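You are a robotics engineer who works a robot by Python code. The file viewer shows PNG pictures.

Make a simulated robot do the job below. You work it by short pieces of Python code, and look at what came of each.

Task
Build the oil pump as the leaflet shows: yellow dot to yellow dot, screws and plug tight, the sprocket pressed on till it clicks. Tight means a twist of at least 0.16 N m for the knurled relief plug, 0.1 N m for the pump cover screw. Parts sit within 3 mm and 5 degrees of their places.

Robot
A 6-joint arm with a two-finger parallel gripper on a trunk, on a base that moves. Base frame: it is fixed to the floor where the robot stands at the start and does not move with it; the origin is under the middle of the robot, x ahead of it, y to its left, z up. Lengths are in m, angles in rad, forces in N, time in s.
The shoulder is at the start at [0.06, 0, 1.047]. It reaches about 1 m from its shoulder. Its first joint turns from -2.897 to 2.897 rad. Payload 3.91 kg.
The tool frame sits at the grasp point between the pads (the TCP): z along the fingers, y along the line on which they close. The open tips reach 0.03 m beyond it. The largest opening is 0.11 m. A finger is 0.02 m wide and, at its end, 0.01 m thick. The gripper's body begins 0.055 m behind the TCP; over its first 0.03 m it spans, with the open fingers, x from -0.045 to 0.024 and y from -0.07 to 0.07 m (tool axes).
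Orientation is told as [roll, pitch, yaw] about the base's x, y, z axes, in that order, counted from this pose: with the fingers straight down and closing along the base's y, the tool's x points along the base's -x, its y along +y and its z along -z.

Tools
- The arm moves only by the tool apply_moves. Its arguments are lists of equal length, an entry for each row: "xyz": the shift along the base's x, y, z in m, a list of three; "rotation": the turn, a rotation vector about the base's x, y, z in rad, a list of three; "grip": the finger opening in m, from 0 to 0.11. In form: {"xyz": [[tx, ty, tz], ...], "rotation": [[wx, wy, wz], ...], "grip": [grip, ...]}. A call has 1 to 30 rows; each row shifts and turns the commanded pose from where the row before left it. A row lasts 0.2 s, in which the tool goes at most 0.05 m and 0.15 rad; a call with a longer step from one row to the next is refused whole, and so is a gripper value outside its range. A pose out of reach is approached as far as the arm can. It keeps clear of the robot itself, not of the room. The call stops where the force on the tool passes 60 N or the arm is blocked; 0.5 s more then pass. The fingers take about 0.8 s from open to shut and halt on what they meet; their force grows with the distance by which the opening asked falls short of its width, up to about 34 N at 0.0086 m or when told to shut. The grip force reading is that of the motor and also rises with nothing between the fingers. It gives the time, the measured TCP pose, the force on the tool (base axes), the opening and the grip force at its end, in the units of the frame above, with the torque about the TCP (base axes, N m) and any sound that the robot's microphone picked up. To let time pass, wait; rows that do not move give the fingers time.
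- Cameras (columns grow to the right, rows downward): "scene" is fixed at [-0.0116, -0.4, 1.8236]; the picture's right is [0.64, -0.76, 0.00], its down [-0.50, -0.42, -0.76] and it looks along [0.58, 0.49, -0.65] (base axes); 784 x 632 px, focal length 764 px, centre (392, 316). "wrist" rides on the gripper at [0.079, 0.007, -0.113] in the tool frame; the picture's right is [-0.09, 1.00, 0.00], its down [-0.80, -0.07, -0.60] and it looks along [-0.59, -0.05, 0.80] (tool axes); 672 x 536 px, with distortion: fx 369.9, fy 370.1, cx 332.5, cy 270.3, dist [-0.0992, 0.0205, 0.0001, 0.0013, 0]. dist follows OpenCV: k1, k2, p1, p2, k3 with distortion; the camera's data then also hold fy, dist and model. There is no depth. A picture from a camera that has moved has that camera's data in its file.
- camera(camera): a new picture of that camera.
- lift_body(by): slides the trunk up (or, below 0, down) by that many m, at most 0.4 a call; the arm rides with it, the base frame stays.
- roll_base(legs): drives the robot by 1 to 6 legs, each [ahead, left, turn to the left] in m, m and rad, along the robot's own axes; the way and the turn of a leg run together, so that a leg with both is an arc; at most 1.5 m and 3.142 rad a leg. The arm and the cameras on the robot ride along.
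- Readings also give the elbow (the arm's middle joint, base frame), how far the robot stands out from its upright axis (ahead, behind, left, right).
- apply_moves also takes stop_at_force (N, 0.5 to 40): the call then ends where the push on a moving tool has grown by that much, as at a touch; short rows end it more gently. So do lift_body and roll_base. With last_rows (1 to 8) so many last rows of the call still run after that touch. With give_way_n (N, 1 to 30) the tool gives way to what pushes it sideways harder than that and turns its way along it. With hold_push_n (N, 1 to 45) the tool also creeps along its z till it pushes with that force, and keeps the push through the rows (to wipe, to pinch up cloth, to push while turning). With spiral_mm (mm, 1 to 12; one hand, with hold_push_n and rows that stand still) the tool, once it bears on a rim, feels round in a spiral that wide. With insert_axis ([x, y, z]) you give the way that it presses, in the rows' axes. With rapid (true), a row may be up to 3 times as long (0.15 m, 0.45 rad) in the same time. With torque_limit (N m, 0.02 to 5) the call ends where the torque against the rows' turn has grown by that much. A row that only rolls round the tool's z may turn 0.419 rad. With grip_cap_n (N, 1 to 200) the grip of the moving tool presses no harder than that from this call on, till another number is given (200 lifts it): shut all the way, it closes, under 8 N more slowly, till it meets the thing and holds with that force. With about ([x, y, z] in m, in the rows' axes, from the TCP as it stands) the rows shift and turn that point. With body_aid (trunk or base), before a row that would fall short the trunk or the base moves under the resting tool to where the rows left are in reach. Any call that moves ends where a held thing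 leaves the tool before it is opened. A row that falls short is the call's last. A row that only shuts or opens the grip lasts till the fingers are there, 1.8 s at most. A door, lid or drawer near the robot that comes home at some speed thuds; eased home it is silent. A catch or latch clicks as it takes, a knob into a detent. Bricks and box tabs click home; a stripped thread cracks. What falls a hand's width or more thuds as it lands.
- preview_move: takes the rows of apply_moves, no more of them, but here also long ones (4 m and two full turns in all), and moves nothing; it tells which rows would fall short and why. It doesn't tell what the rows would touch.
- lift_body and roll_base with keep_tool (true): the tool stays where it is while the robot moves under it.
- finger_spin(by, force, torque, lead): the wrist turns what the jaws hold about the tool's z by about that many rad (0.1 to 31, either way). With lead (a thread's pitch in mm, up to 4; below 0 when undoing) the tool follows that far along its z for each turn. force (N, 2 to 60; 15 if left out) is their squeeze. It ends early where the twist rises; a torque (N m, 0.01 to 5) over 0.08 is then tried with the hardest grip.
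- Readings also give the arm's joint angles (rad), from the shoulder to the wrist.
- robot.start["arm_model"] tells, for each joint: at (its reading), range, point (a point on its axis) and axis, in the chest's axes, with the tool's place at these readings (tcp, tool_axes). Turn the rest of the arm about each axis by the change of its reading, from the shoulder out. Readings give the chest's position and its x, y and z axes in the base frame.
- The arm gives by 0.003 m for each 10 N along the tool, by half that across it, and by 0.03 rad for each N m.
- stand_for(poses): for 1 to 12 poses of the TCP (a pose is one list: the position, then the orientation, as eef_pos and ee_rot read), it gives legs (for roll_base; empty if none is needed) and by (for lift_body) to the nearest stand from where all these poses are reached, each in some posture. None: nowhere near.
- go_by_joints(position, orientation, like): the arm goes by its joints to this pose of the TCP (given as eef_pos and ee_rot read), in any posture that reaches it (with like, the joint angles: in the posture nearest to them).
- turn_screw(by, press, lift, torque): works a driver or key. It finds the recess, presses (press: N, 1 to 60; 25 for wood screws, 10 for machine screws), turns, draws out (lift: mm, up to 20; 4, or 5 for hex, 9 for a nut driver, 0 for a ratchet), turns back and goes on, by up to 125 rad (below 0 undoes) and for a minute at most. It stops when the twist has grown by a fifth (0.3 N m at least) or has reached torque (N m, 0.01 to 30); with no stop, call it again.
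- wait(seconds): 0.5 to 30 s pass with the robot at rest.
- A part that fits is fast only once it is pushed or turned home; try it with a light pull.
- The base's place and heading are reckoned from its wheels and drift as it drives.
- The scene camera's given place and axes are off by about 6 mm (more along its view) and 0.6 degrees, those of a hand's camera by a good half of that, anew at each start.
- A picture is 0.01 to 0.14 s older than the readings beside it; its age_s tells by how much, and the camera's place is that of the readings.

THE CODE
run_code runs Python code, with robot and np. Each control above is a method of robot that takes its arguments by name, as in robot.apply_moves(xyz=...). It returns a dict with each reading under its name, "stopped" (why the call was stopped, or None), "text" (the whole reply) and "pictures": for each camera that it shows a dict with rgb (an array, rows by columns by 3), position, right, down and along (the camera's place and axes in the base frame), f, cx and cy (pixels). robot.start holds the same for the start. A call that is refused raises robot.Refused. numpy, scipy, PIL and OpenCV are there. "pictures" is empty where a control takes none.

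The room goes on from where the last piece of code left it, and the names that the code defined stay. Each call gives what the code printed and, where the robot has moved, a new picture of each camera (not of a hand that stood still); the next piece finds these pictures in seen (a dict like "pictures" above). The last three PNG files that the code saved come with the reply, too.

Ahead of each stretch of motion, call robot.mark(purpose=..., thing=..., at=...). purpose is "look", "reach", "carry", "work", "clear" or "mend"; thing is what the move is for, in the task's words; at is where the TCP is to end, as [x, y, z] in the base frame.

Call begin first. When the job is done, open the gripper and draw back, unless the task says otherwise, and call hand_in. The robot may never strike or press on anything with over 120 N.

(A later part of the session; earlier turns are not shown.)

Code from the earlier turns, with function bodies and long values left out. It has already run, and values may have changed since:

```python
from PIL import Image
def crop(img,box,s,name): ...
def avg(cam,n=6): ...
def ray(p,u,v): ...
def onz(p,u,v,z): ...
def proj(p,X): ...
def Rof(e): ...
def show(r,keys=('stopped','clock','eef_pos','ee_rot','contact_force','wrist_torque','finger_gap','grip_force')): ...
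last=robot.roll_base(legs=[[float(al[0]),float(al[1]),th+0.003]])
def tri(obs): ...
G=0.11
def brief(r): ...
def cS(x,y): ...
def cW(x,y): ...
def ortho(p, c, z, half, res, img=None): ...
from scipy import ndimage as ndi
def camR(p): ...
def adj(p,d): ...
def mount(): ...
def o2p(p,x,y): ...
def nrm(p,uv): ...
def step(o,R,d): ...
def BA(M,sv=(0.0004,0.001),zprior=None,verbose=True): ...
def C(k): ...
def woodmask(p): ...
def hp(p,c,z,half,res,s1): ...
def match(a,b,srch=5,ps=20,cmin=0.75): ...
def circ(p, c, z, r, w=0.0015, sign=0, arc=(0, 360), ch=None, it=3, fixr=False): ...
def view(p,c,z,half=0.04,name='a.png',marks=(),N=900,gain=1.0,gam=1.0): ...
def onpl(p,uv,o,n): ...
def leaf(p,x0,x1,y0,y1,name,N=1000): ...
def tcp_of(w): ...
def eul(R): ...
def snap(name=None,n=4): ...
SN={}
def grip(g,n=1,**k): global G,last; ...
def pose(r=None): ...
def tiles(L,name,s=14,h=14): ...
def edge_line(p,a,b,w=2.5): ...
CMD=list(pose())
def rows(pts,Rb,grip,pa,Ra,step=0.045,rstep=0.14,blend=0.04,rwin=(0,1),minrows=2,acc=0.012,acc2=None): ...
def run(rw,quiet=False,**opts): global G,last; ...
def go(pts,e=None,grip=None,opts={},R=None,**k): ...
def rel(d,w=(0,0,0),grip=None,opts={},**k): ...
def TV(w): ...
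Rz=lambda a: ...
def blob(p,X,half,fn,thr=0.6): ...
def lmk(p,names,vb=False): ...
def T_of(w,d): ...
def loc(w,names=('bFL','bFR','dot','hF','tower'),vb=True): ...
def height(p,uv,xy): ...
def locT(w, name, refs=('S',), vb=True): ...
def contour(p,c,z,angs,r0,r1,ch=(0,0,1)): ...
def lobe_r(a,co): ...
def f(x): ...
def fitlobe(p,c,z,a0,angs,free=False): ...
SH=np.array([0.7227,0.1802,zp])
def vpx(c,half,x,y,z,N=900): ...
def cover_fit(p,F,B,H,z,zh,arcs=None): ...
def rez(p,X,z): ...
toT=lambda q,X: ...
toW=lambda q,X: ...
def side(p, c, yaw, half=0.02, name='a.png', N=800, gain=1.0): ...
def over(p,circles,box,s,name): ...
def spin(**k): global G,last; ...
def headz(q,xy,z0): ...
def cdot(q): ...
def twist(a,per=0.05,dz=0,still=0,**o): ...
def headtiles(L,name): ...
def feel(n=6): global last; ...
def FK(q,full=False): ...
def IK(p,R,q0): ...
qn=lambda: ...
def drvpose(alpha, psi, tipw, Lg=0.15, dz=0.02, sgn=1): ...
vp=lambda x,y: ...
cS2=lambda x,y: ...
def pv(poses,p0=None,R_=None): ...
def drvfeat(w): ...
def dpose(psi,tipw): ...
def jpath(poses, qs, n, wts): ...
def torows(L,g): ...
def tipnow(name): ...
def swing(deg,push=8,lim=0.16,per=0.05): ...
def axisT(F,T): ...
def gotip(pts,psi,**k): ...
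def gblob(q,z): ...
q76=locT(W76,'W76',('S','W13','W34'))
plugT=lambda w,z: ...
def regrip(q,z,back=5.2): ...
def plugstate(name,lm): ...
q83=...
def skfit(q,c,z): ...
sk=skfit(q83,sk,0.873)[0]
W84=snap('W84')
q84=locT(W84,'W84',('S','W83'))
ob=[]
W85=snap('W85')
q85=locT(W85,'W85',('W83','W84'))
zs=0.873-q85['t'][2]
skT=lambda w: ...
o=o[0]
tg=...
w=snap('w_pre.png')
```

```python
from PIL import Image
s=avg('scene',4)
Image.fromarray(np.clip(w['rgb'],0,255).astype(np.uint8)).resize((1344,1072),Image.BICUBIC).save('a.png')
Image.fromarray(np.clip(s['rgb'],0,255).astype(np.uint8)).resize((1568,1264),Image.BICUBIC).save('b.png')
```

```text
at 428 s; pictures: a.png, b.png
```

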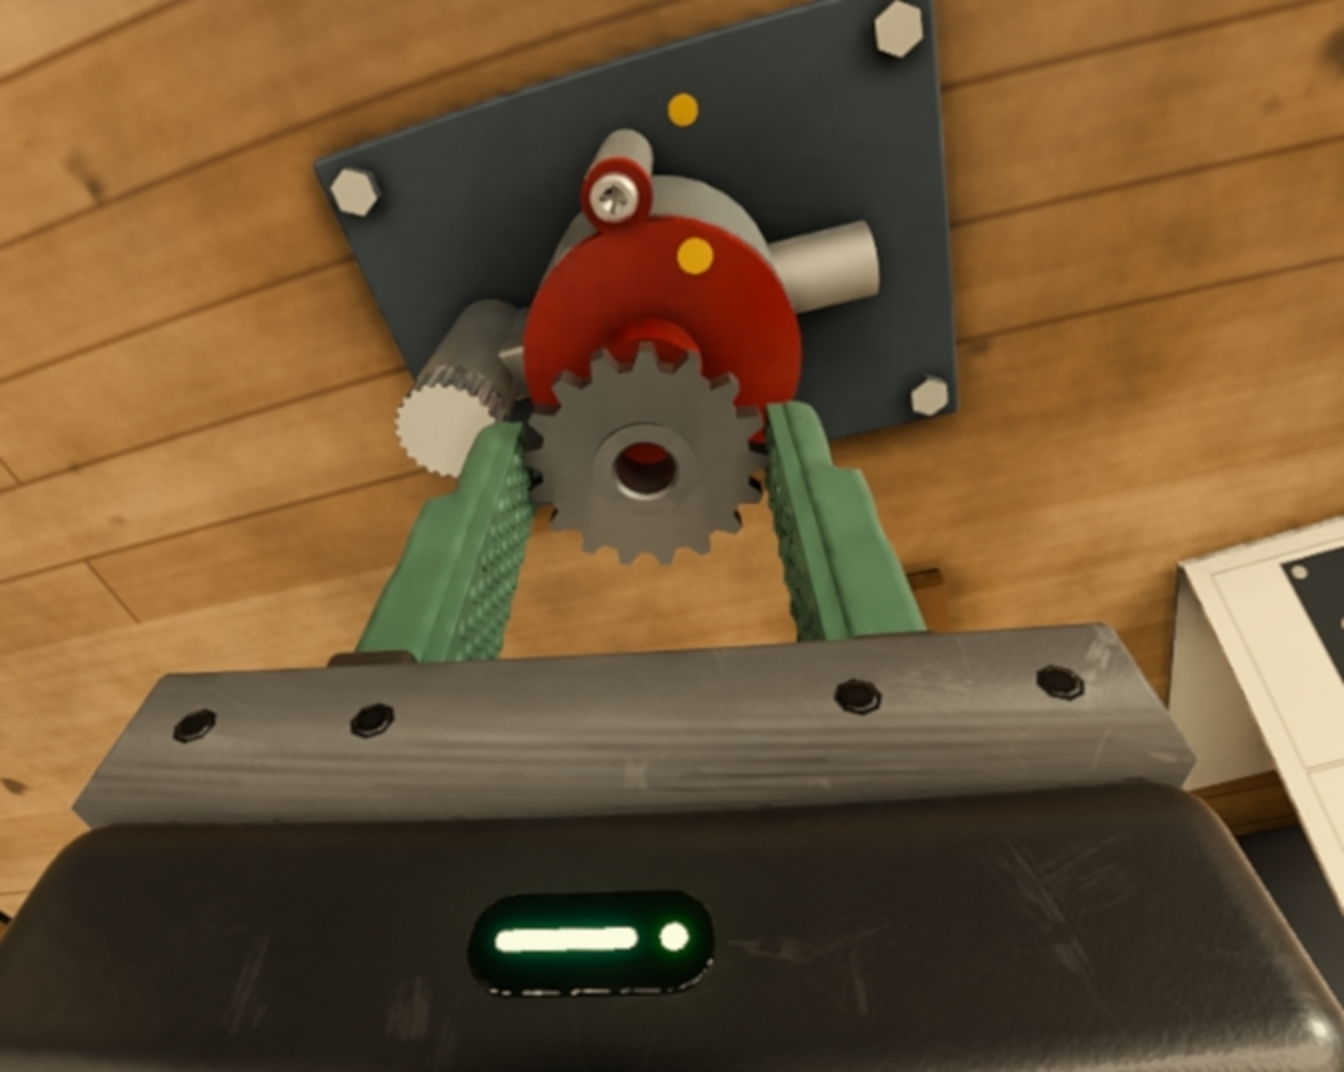

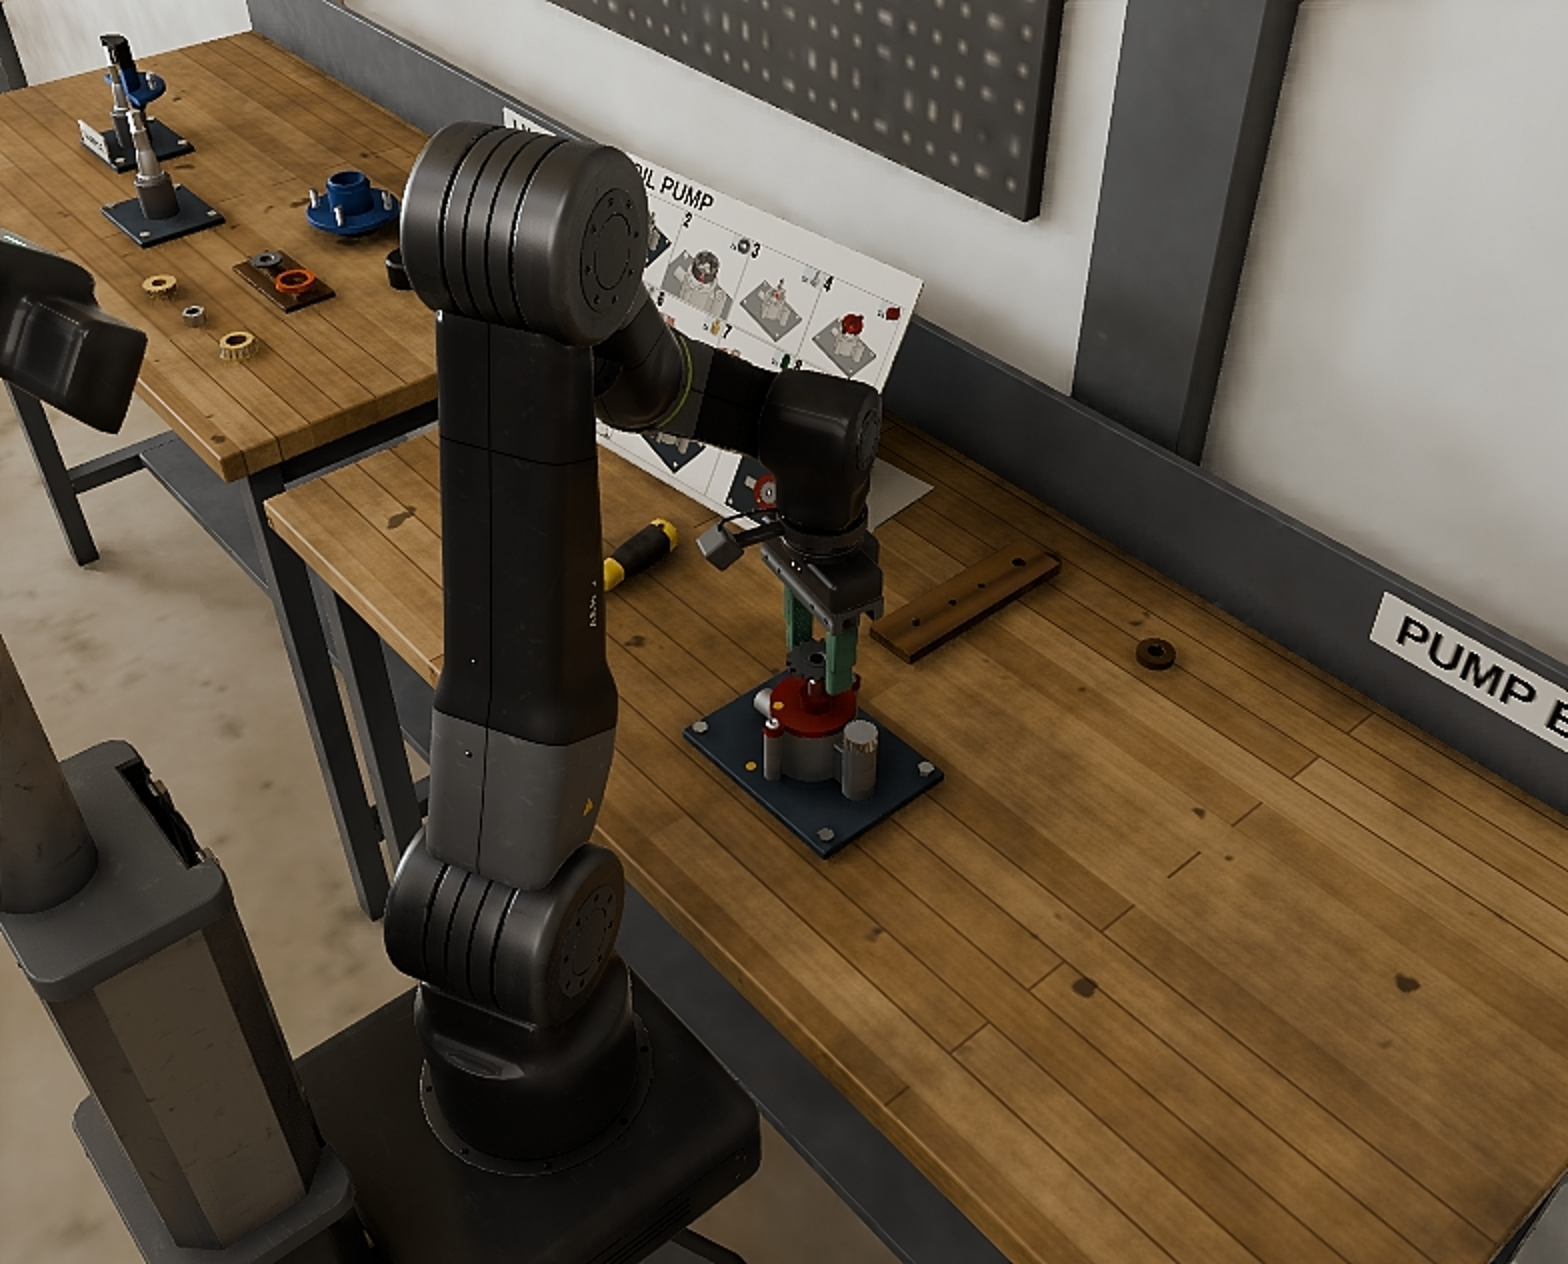

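```python
a=CMD[0]+[-0.0006,0.0002,-0.003]; b=a+[0,0,-0.021]
robot.mark(purpose='carry',thing='sprocket',at=[float(v) for v in b])
r=go([a,b],blend=0.001,acc=0.002,step=0.002,opts=dict(stop_at_force=6))
print(r['text'])
w=snap('sk1')
q=loc(w,('bFL','bFR','dot','bBL'));print(q['t'],eul(q['Rt']))
print(skT(w))
```

```text
clock: 431.5 | eef_pos: [0.7233, 0.179, 0.978] | ee_rot: [0.001, 0.003, -0.334] | contact_force: [-1.0, 1.0, -1.4] | wrist_torque: [0.0, 0.02, 0.0] | finger_gap: 0.0511 | grip_force: 33.8 | joint angles: [-0.466, 0.428, 0.0, 1.862, 0.003, 0.852, 0.632] | joints allow a turn about the tool's z of: [2.269, -3.665] | heard: snap | stopped in row 14: the force on the tool changed by as much as was asked; the commanded pose now lies on the row's line, as far along as the tool got
clock: 431.5
eef_pos: [0.7233, 0.179, 0.978]
ee_rot: [0.001, 0.003, -0.334]
contact_force: [-1.0, 1.0, -1.4]
wrist_torque: [0.0, 0.02, 0.0]
finger_gap: 0.0511
grip_force: 33.8
joint angles: [-0.466, 0.428, 0.0, 1.862, 0.003, 0.852, 0.632]
elbow: [0.4768, 0.1707, 1.4584]
joints allow a turn about the tool's z of: [2.269, -3.665]
trunk travel left (down, up): [-0.462, 0.078]
robot x, y, heading: [0.2958, 0.1432, -0.165]
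stands out: [0.469, 0.28, 0.28, 0.28]
chest position: [0.2912, 0.1419, 1.046]
chest axes: [[0.986, -0.1667, -0.0007], [0.1667, 0.986, -0.0006], [0.0008, 0.0004, 1.0]]
heard: snap
stopped in row 14: the force on the tool changed by as much as was asked; the commanded pose now lies on the row's line, as far along as the tool got
sk1 tcp [0.7246 0.1794 0.978 ] [ 0.0018  0.003  -0.337 ]
loc ['bFL', 'bFR', 'dot', 'bBL'] [0.724  0.1792 0.978 ] [ 0.0019  0.0029 -0.3361] res 0.06 cmd [0.7239 0.1792 0.978 ] [ 0.0014  0.003  -0.3355]
[0.724  0.1792 0.978 ] [ 0.0019  0.0029 -0.3361]
(array([-0.0018,  0.0001, -0.0203]), 0.00675, 7e-05)
at 432 s; pictures: scene, wrist
```

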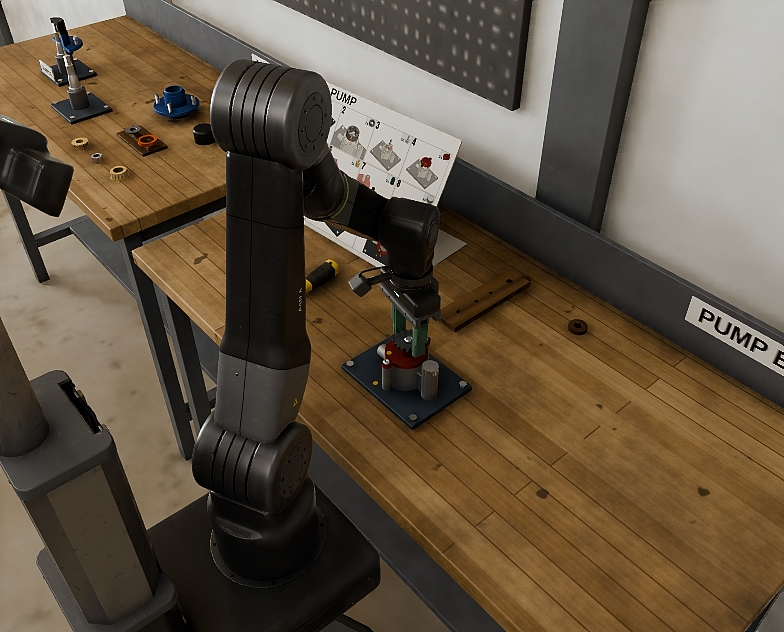

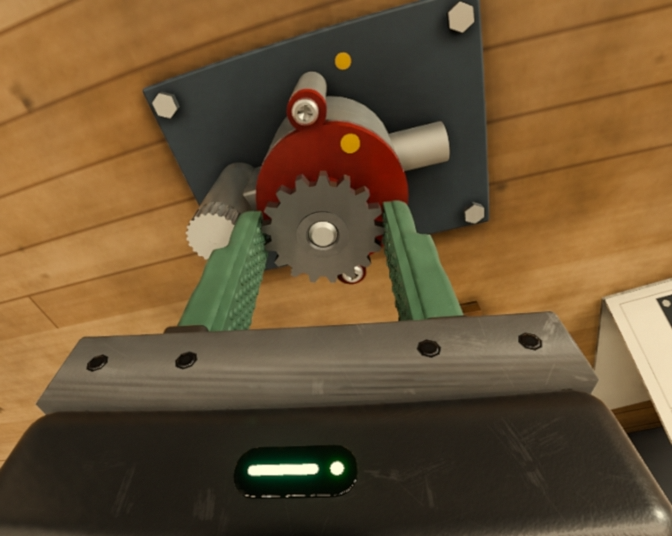

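```python
F0,T0=feel(2)
crop(w['rgb'],(250,160,400,300),6,'a.png')
robot.mark(purpose='work',thing='sprocket',at=[float(v) for v in CMD[0]+[0,0,0.0015]])
r=run(dict(xyz=[[0,0,0.0005]]*3+[[0,0,0]]*3,rotation=[[0,0,0]]*6,grip=[G]*6),stop_at_force=4)
print(r['text'])
w2=snap('sk2')
q2=loc(w2,('bFL','bFR','dot','bBL'));print(q2['t'],eul(q2['Rt']))
print(skT(w2))
crop(w2['rgb'],(250,160,400,300),6,'b.png')
```

```text
Tz [0.01 0.  ] T [0.05  0.02  0.005] F [ 0.16   0.59  -1.715]
clock: 433.9 | eef_pos: [0.7233, 0.179, 0.9783] | ee_rot: [0.001, 0.003, -0.334] | contact_force: [-0.2, 0.7, -4.5] | mean force: [0.11, 0.89, -4.3] | wrist_torque: [0.02, -0.01, 0.03] | finger_gap: 0.0511 | grip_force: 33.8 | joint angles: [-0.466, 0.428, 0.0, 1.862, 0.003, 0.853, 0.632] | joints allow a turn about the tool's z of: [2.269, -3.665]
clock: 433.9
eef_pos: [0.7233, 0.179, 0.9783]
ee_rot: [0.001, 0.003, -0.334]
contact_force: [-0.2, 0.7, -4.5]
mean force: [0.11, 0.89, -4.3]
wrist_torque: [0.02, -0.01, 0.03]
finger_gap: 0.0511
grip_force: 33.8
joint angles: [-0.466, 0.428, 0.0, 1.862, 0.003, 0.853, 0.632]
elbow: [0.4768, 0.1707, 1.4584]
joints allow a turn about the tool's z of: [2.269, -3.665]
trunk travel left (down, up): [-0.462, 0.078]
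robot x, y, heading: [0.2958, 0.1432, -0.165]
stands out: [0.469, 0.28, 0.28, 0.28]
chest position: [0.2913, 0.142, 1.0461]
chest axes: [[0.986, -0.1667, -0.0008], [0.1667, 0.986, -0.0006], [0.0009, 0.0005, 1.0]]
sk2 tcp [0.7246 0.1793 0.9783] [ 0.0016  0.0033 -0.3371]
loc ['bFL', 'bFR', 'dot', 'bBL'] [0.724  0.1792 0.9782] [ 0.0016  0.0032 -0.3361] res 0.04 cmd [0.7239 0.1792 0.9795] [ 0.0014  0.003  -0.3355]
[0.724  0.1792 0.9782] [ 0.0016  0.0032 -0.3361]
(array([-0.0018,  0.0001, -0.0203]), 0.00674, 7e-05)
at 434 s; pictures: scene, wrist, a.png, b.png
```

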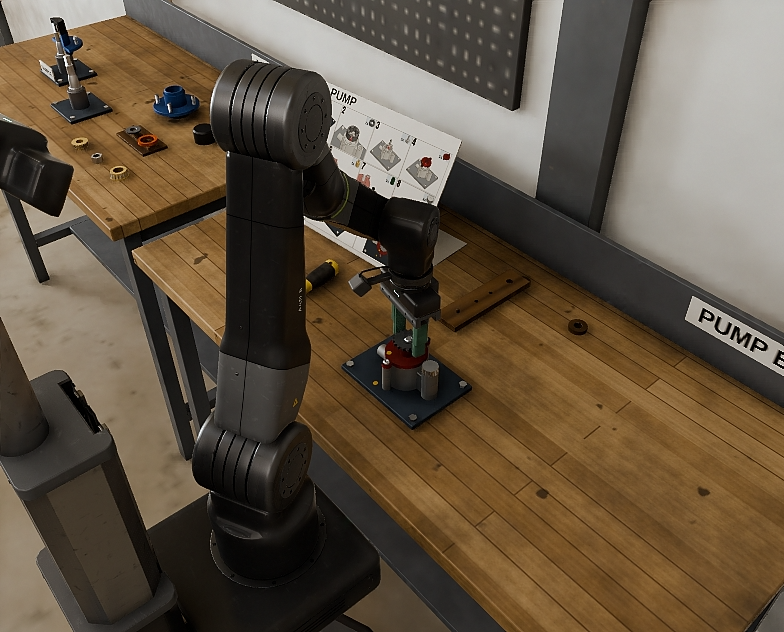

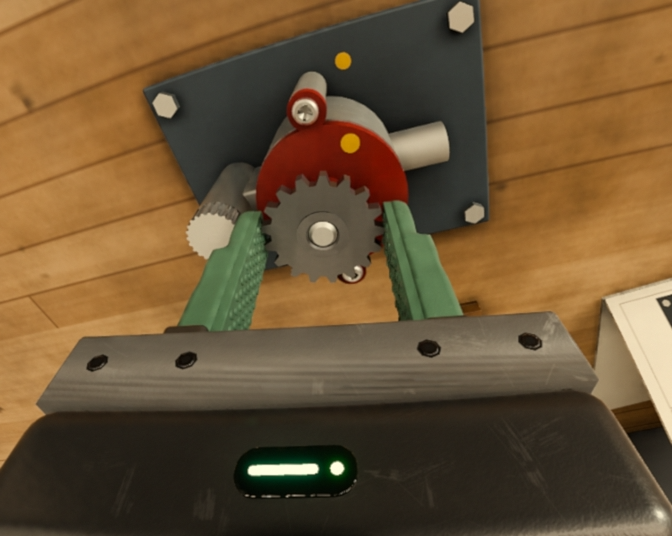

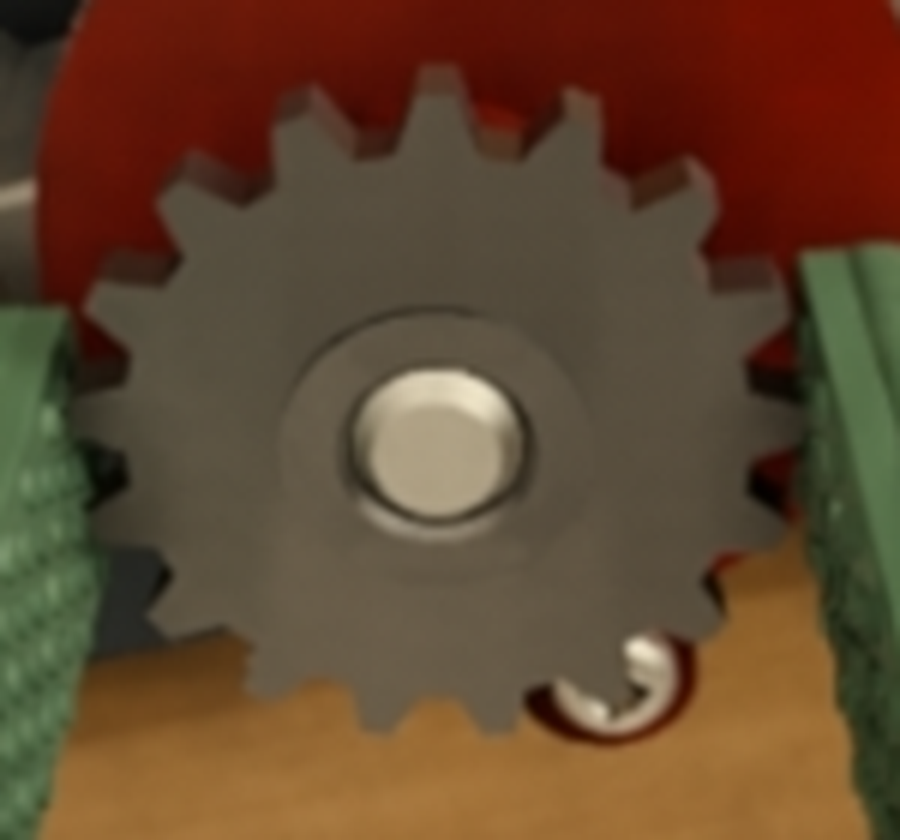

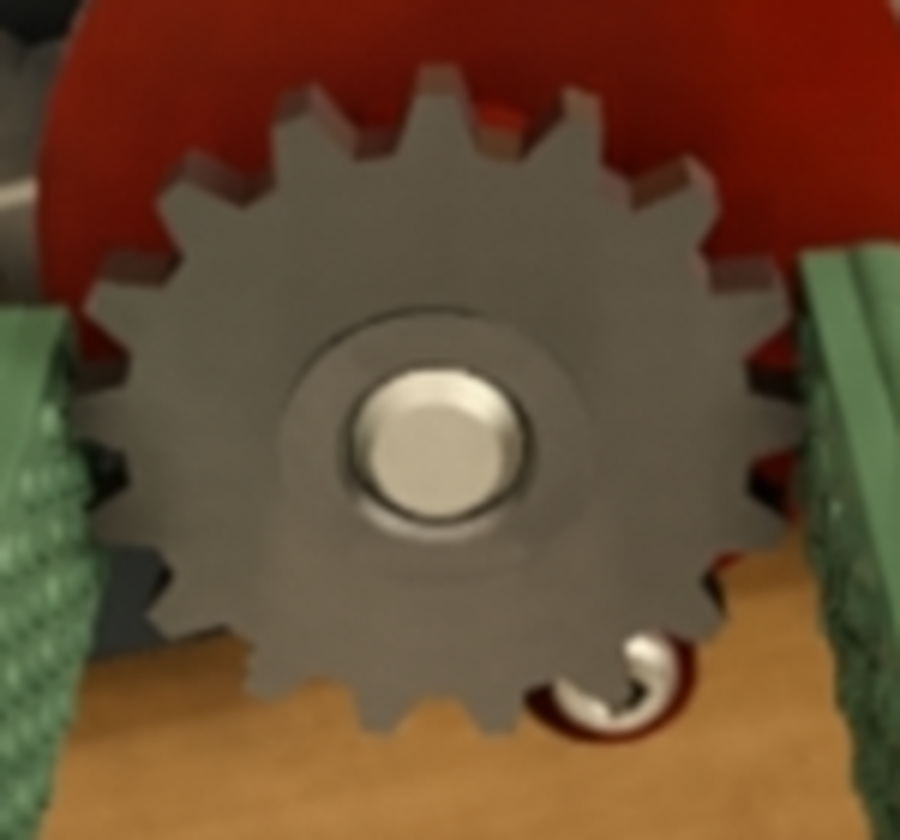

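```python
end=CMD[0]+[-0.02,0,0.14]
robot.mark(purpose='clear',thing='sprocket',at=[float(v) for v in end])
grip(0.072,1)
r=go([CMD[0]+[0,0,0.04],end],blend=0.02)
print(r['text'])
w3=snap('fin')
s3=avg('scene',4)
Image.fromarray(np.clip(w3['rgb'],0,255).astype(np.uint8)).resize((1344,1072),Image.BICUBIC).save('a.png')
Image.fromarray(np.clip(s3['rgb'],0,255).astype(np.uint8)).resize((1568,1264),Image.BICUBIC).save('b.png')
Image.fromarray(np.clip(robot.start['pictures']['scene']['rgb'],0,255).astype(np.uint8)).resize((1568,1264),Image.BICUBIC).save('c.png')
```

```text
clock: 434.7 | eef_pos: [0.7256, 0.1798, 0.9803] | ee_rot: [-0.001, 0.003, -0.334] | contact_force: [0.1, 0.8, -0.3] | mean force: [0.01, 0.51, -1.44] | wrist_torque: [0.01, 0.0, 0.02] | finger_gap: 0.0724 | grip_force: 0.2 | joint angles: [-0.466, 0.424, 0.0, 1.859, 0.003, 0.859, 0.632] | joints allow a turn about the tool's z of: [2.269, -3.665]
clock: 436.6 | eef_pos: [0.7034, 0.1801, 1.1205] | ee_rot: [0.002, -0.001, -0.334] | contact_force: [0.0, 0.4, 0.6] | wrist_torque: [0.01, -0.01, 0.0] | finger_gap: 0.0724 | grip_force: 0.1 | joint angles: [-0.485, 0.162, 0.0, 1.705, 0.002, 1.272, 0.653] | joints allow a turn about the tool's z of: [2.269, -3.665]
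clock: 436.6
eef_pos: [0.7034, 0.1801, 1.1205]
ee_rot: [0.002, -0.001, -0.334]
contact_force: [0.0, 0.4, 0.6]
wrist_torque: [0.01, -0.01, 0.0]
finger_gap: 0.0724
grip_force: 0.1
joint angles: [-0.485, 0.162, 0.0, 1.705, 0.002, 1.272, 0.653]
elbow: [0.3654, 0.1379, 1.4773]
joints allow a turn about the tool's z of: [2.269, -3.665]
trunk travel left (down, up): [-0.462, 0.078]
robot x, y, heading: [0.2958, 0.1432, -0.165]
stands out: [0.448, 0.28, 0.28, 0.28]
chest position: [0.2907, 0.1418, 1.0461]
chest axes: [[0.986, -0.1667, -0.0003], [0.1667, 0.986, -0.0003], [0.0003, 0.0003, 1.0]]
fin tcp [0.7048 0.1804 1.1212] [ 0.0021 -0.0012 -0.3363]
at 437 s; pictures: scene, wrist, a.png, b.png, c.png
```

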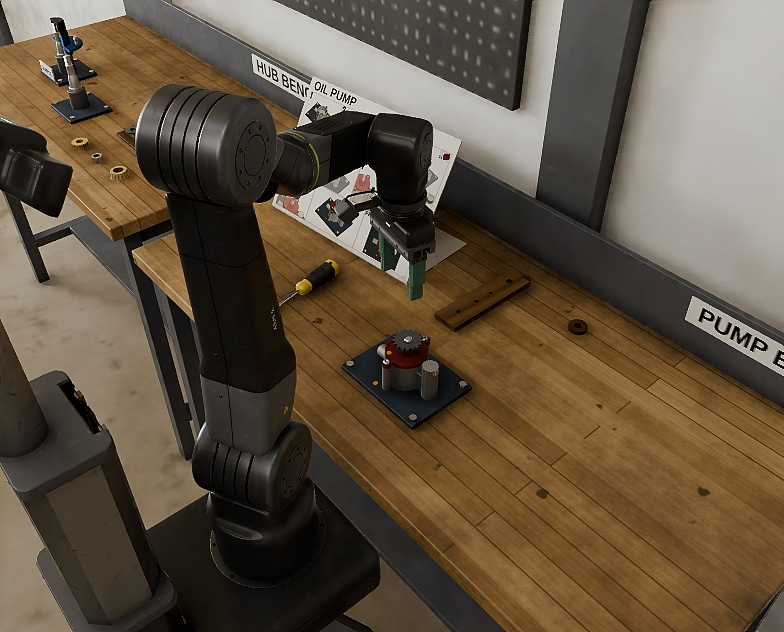

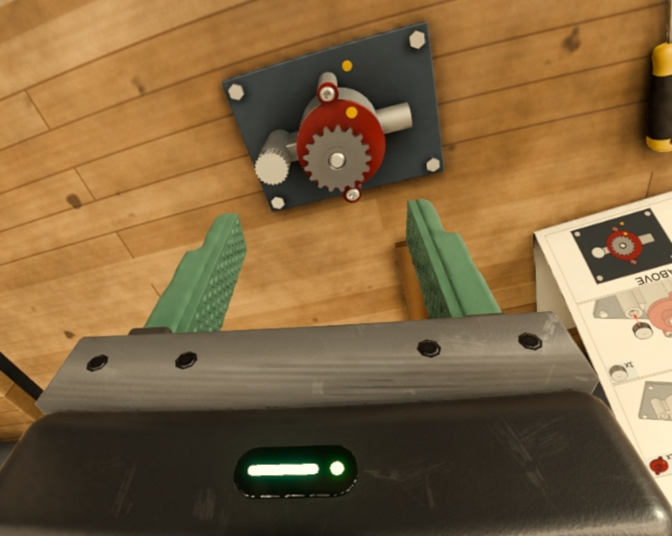

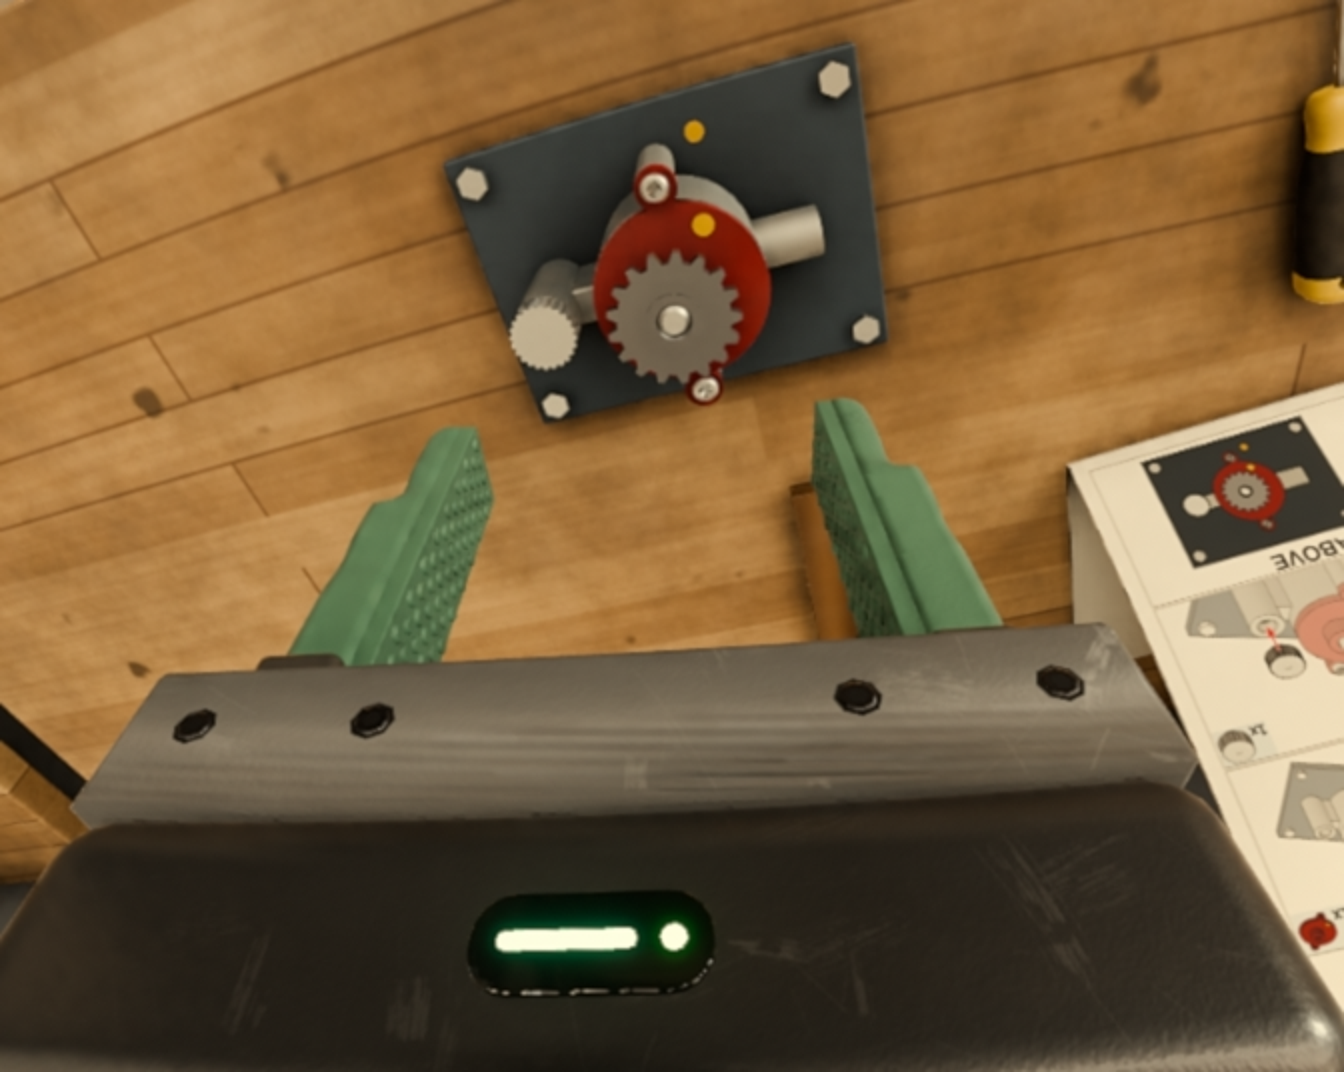

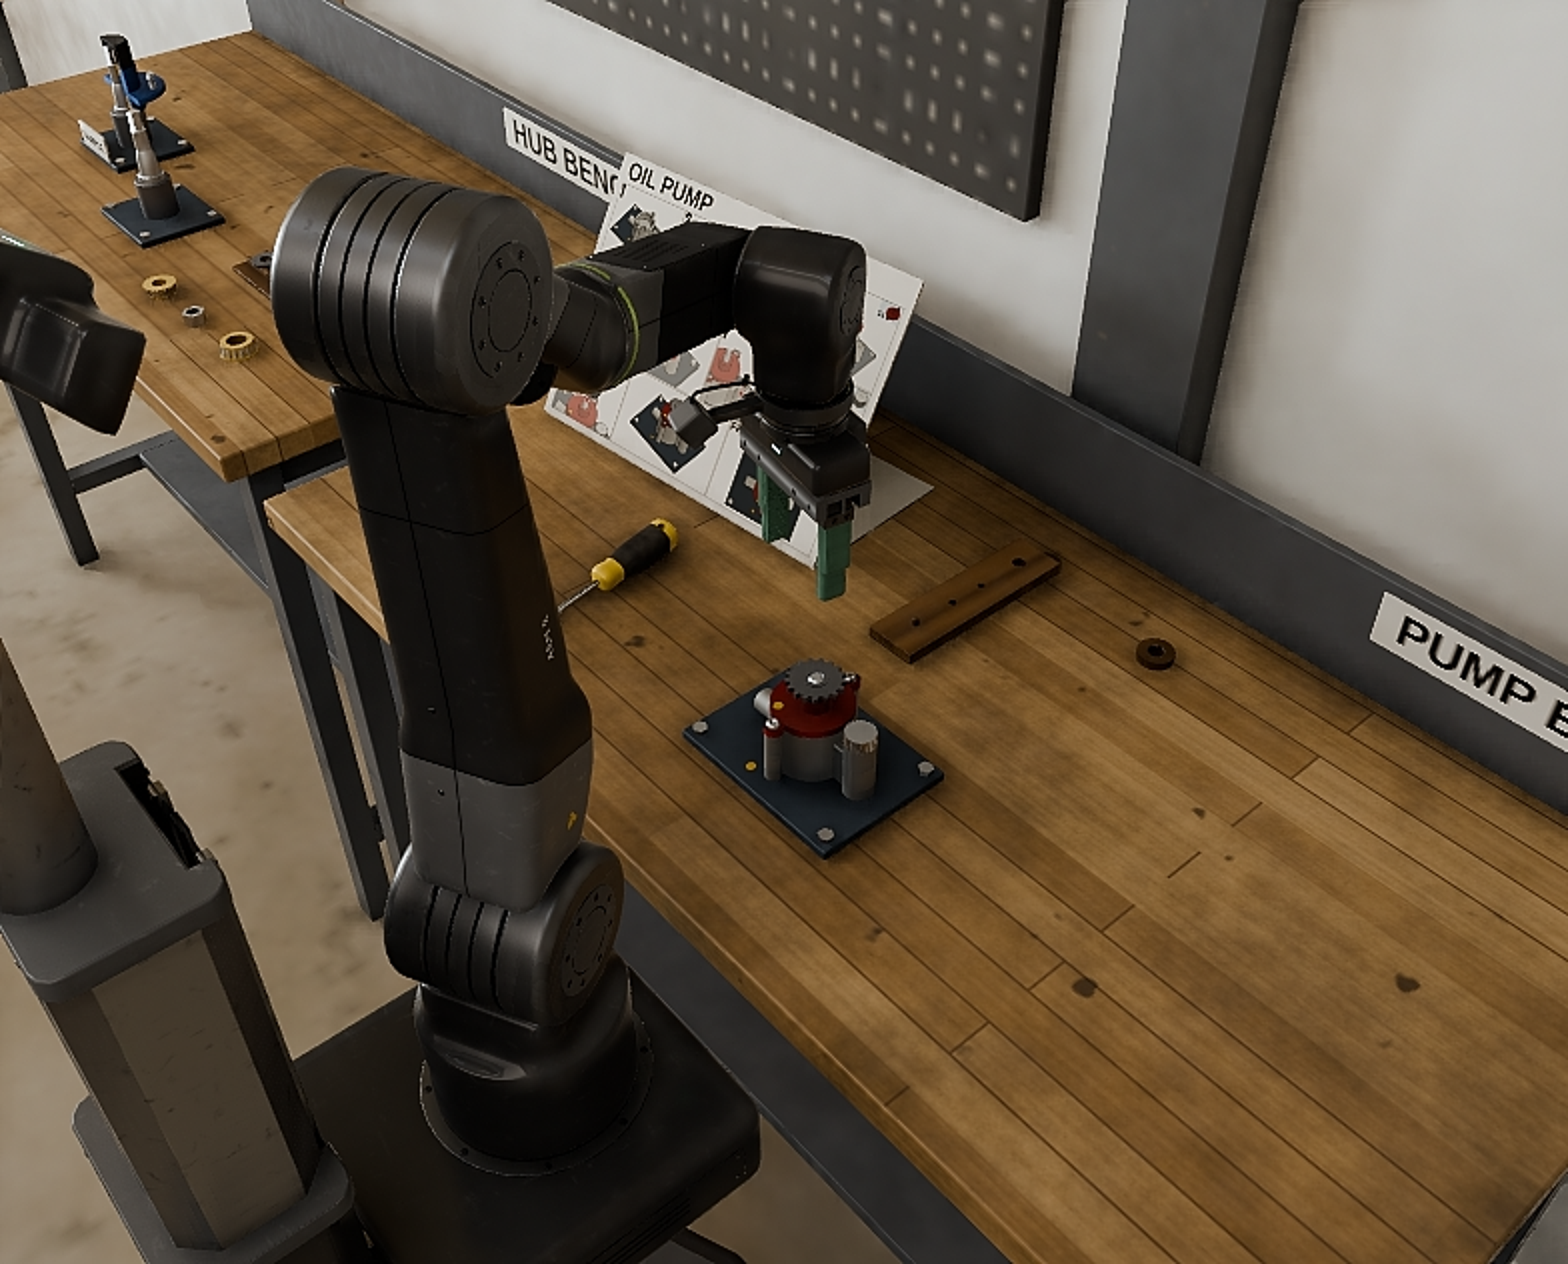

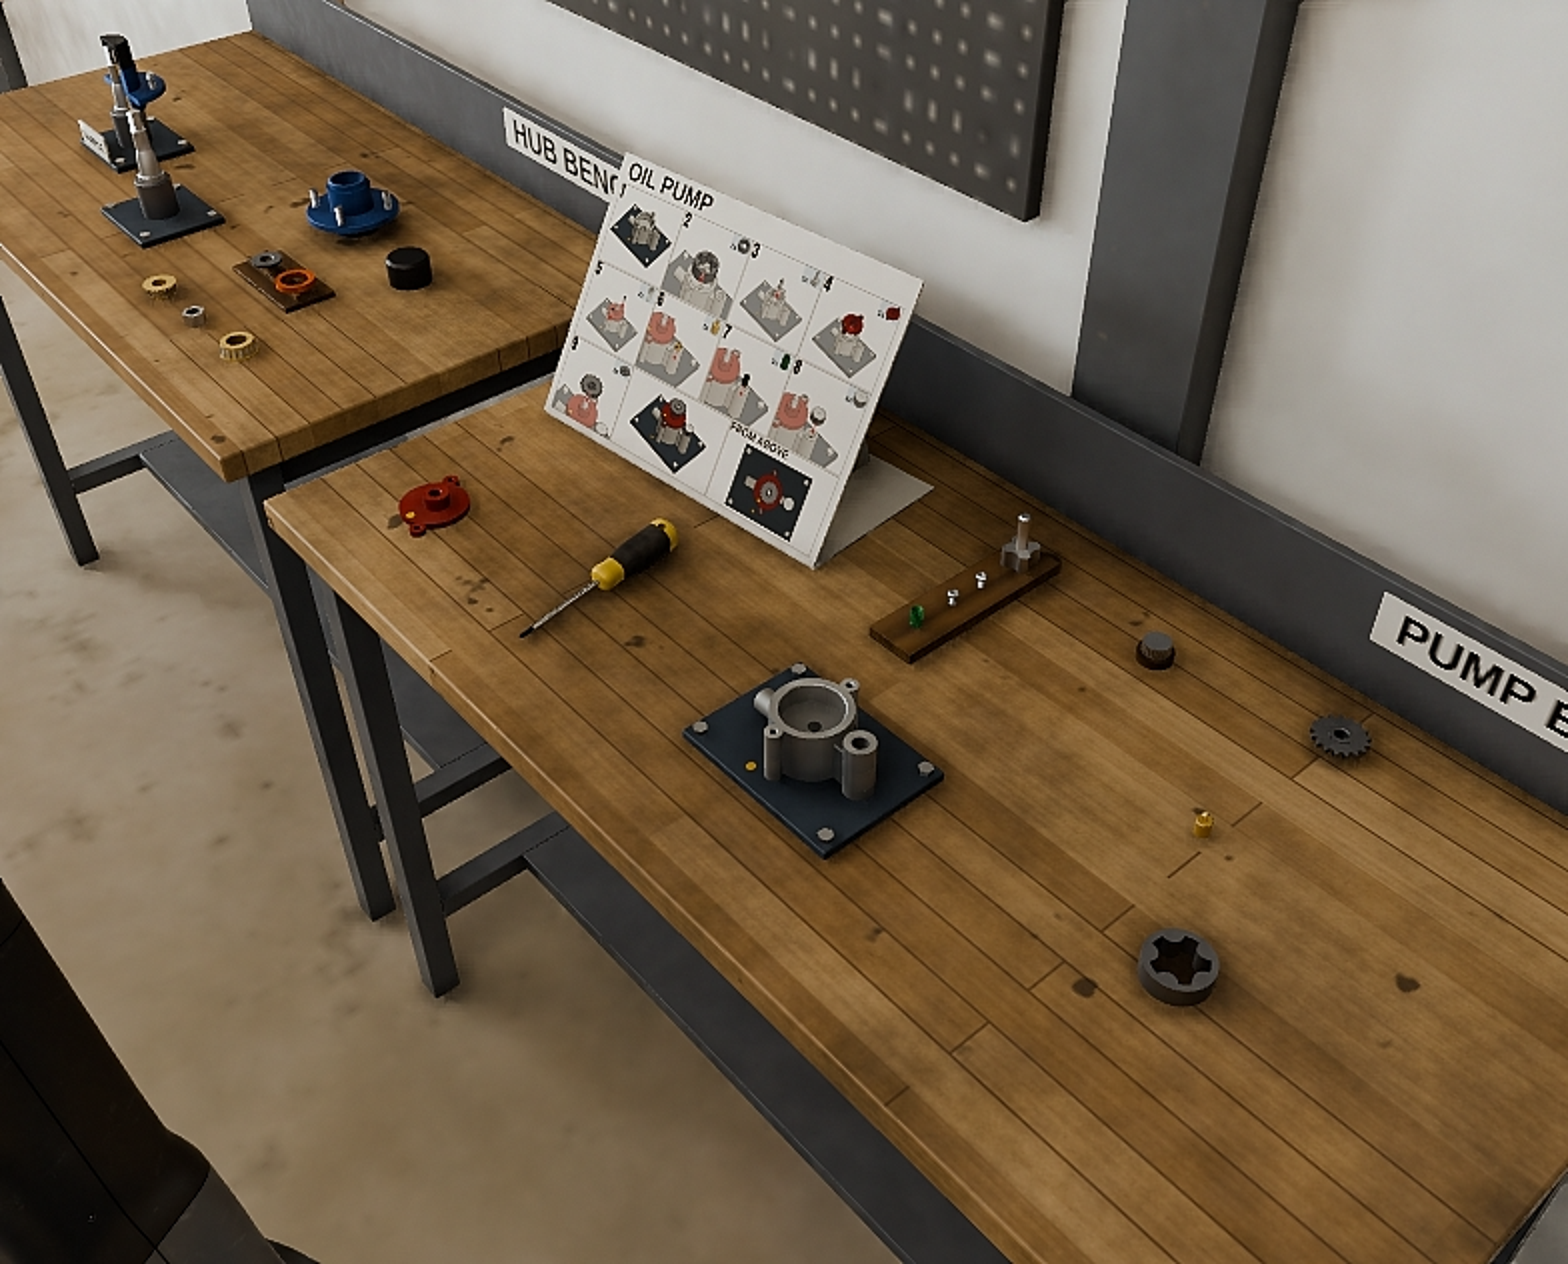

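```python
q3=loc(w3,('bFL','bFR','dot','bBL'))
for z in (0.9577,):
    for sg in (1,-1):
        try: print(z,sg,circ(q3,np.array(SH[:2]),z,0.0065,0.0012,sign=sg))
        except Exception as e: print(e)
import cv2
im=cv2.resize(np.clip(w3['rgb'],0,255).astype(np.uint8)[60:220,240:420],None,fx=6,fy=6,interpolation=cv2.INTER_CUBIC)
for r_,z in ((0.026,0.957),(0.00675,0.9577)):
    for t in np.linspace(0,2*np.pi,48):
        u=np.ravel(proj(q3,np.array([SH[0]+r_*np.cos(t),SH[1]+r_*np.sin(t),z])))
        cv2.circle(im,(int((u[0]-240+.5)*6),int((u[1]-60+.5)*6)),2,(0,255,255),-1)
Image.fromarray(im).save('a.png')
crop(s3['rgb'],(335,310,480,435),7,'b.png')
```

```text
loc ['bFL', 'bFR', 'dot', 'bBL'] [0.7032 0.1802 1.1208] [ 0.0015 -0.0008 -0.335 ] res 0.06 cmd [0.7039 0.1792 1.1195] [ 0.0014  0.003  -0.3355]
0.9577 1 (array([0.7221, 0.1805, 0.9577]), 0.00705, 0.00012)
0.9577 -1 (array([0.7221, 0.1805, 0.9577]), 0.00558, 7e-05)
at 437 s; pictures: a.png, b.png
```

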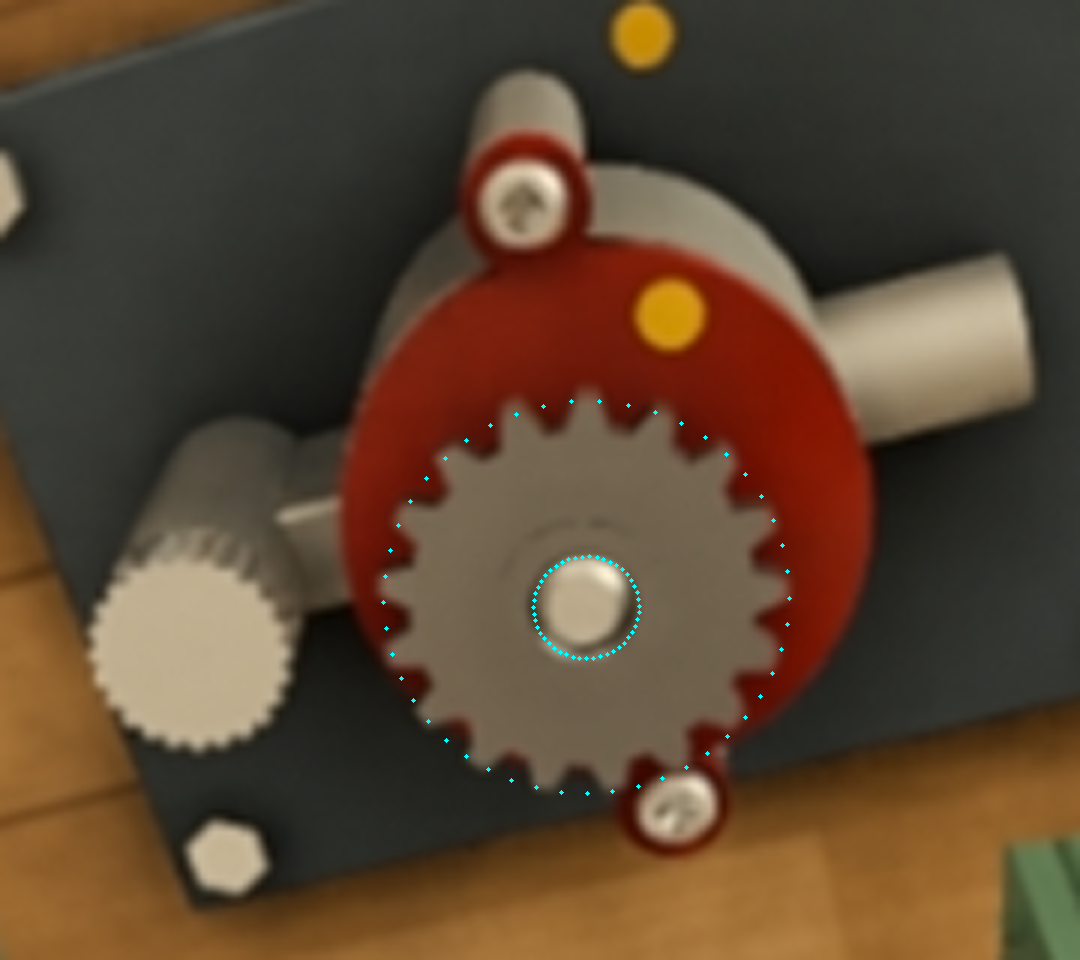

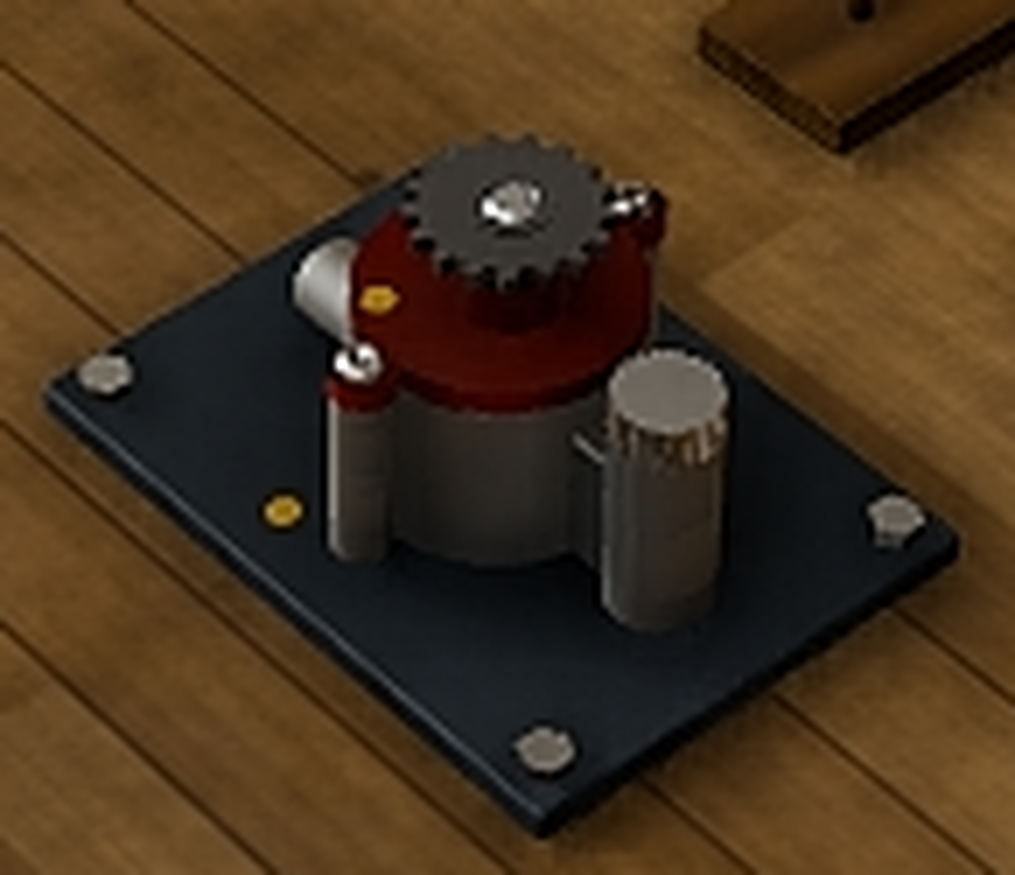

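Request:
hand_in()

```text
Handed in.
```

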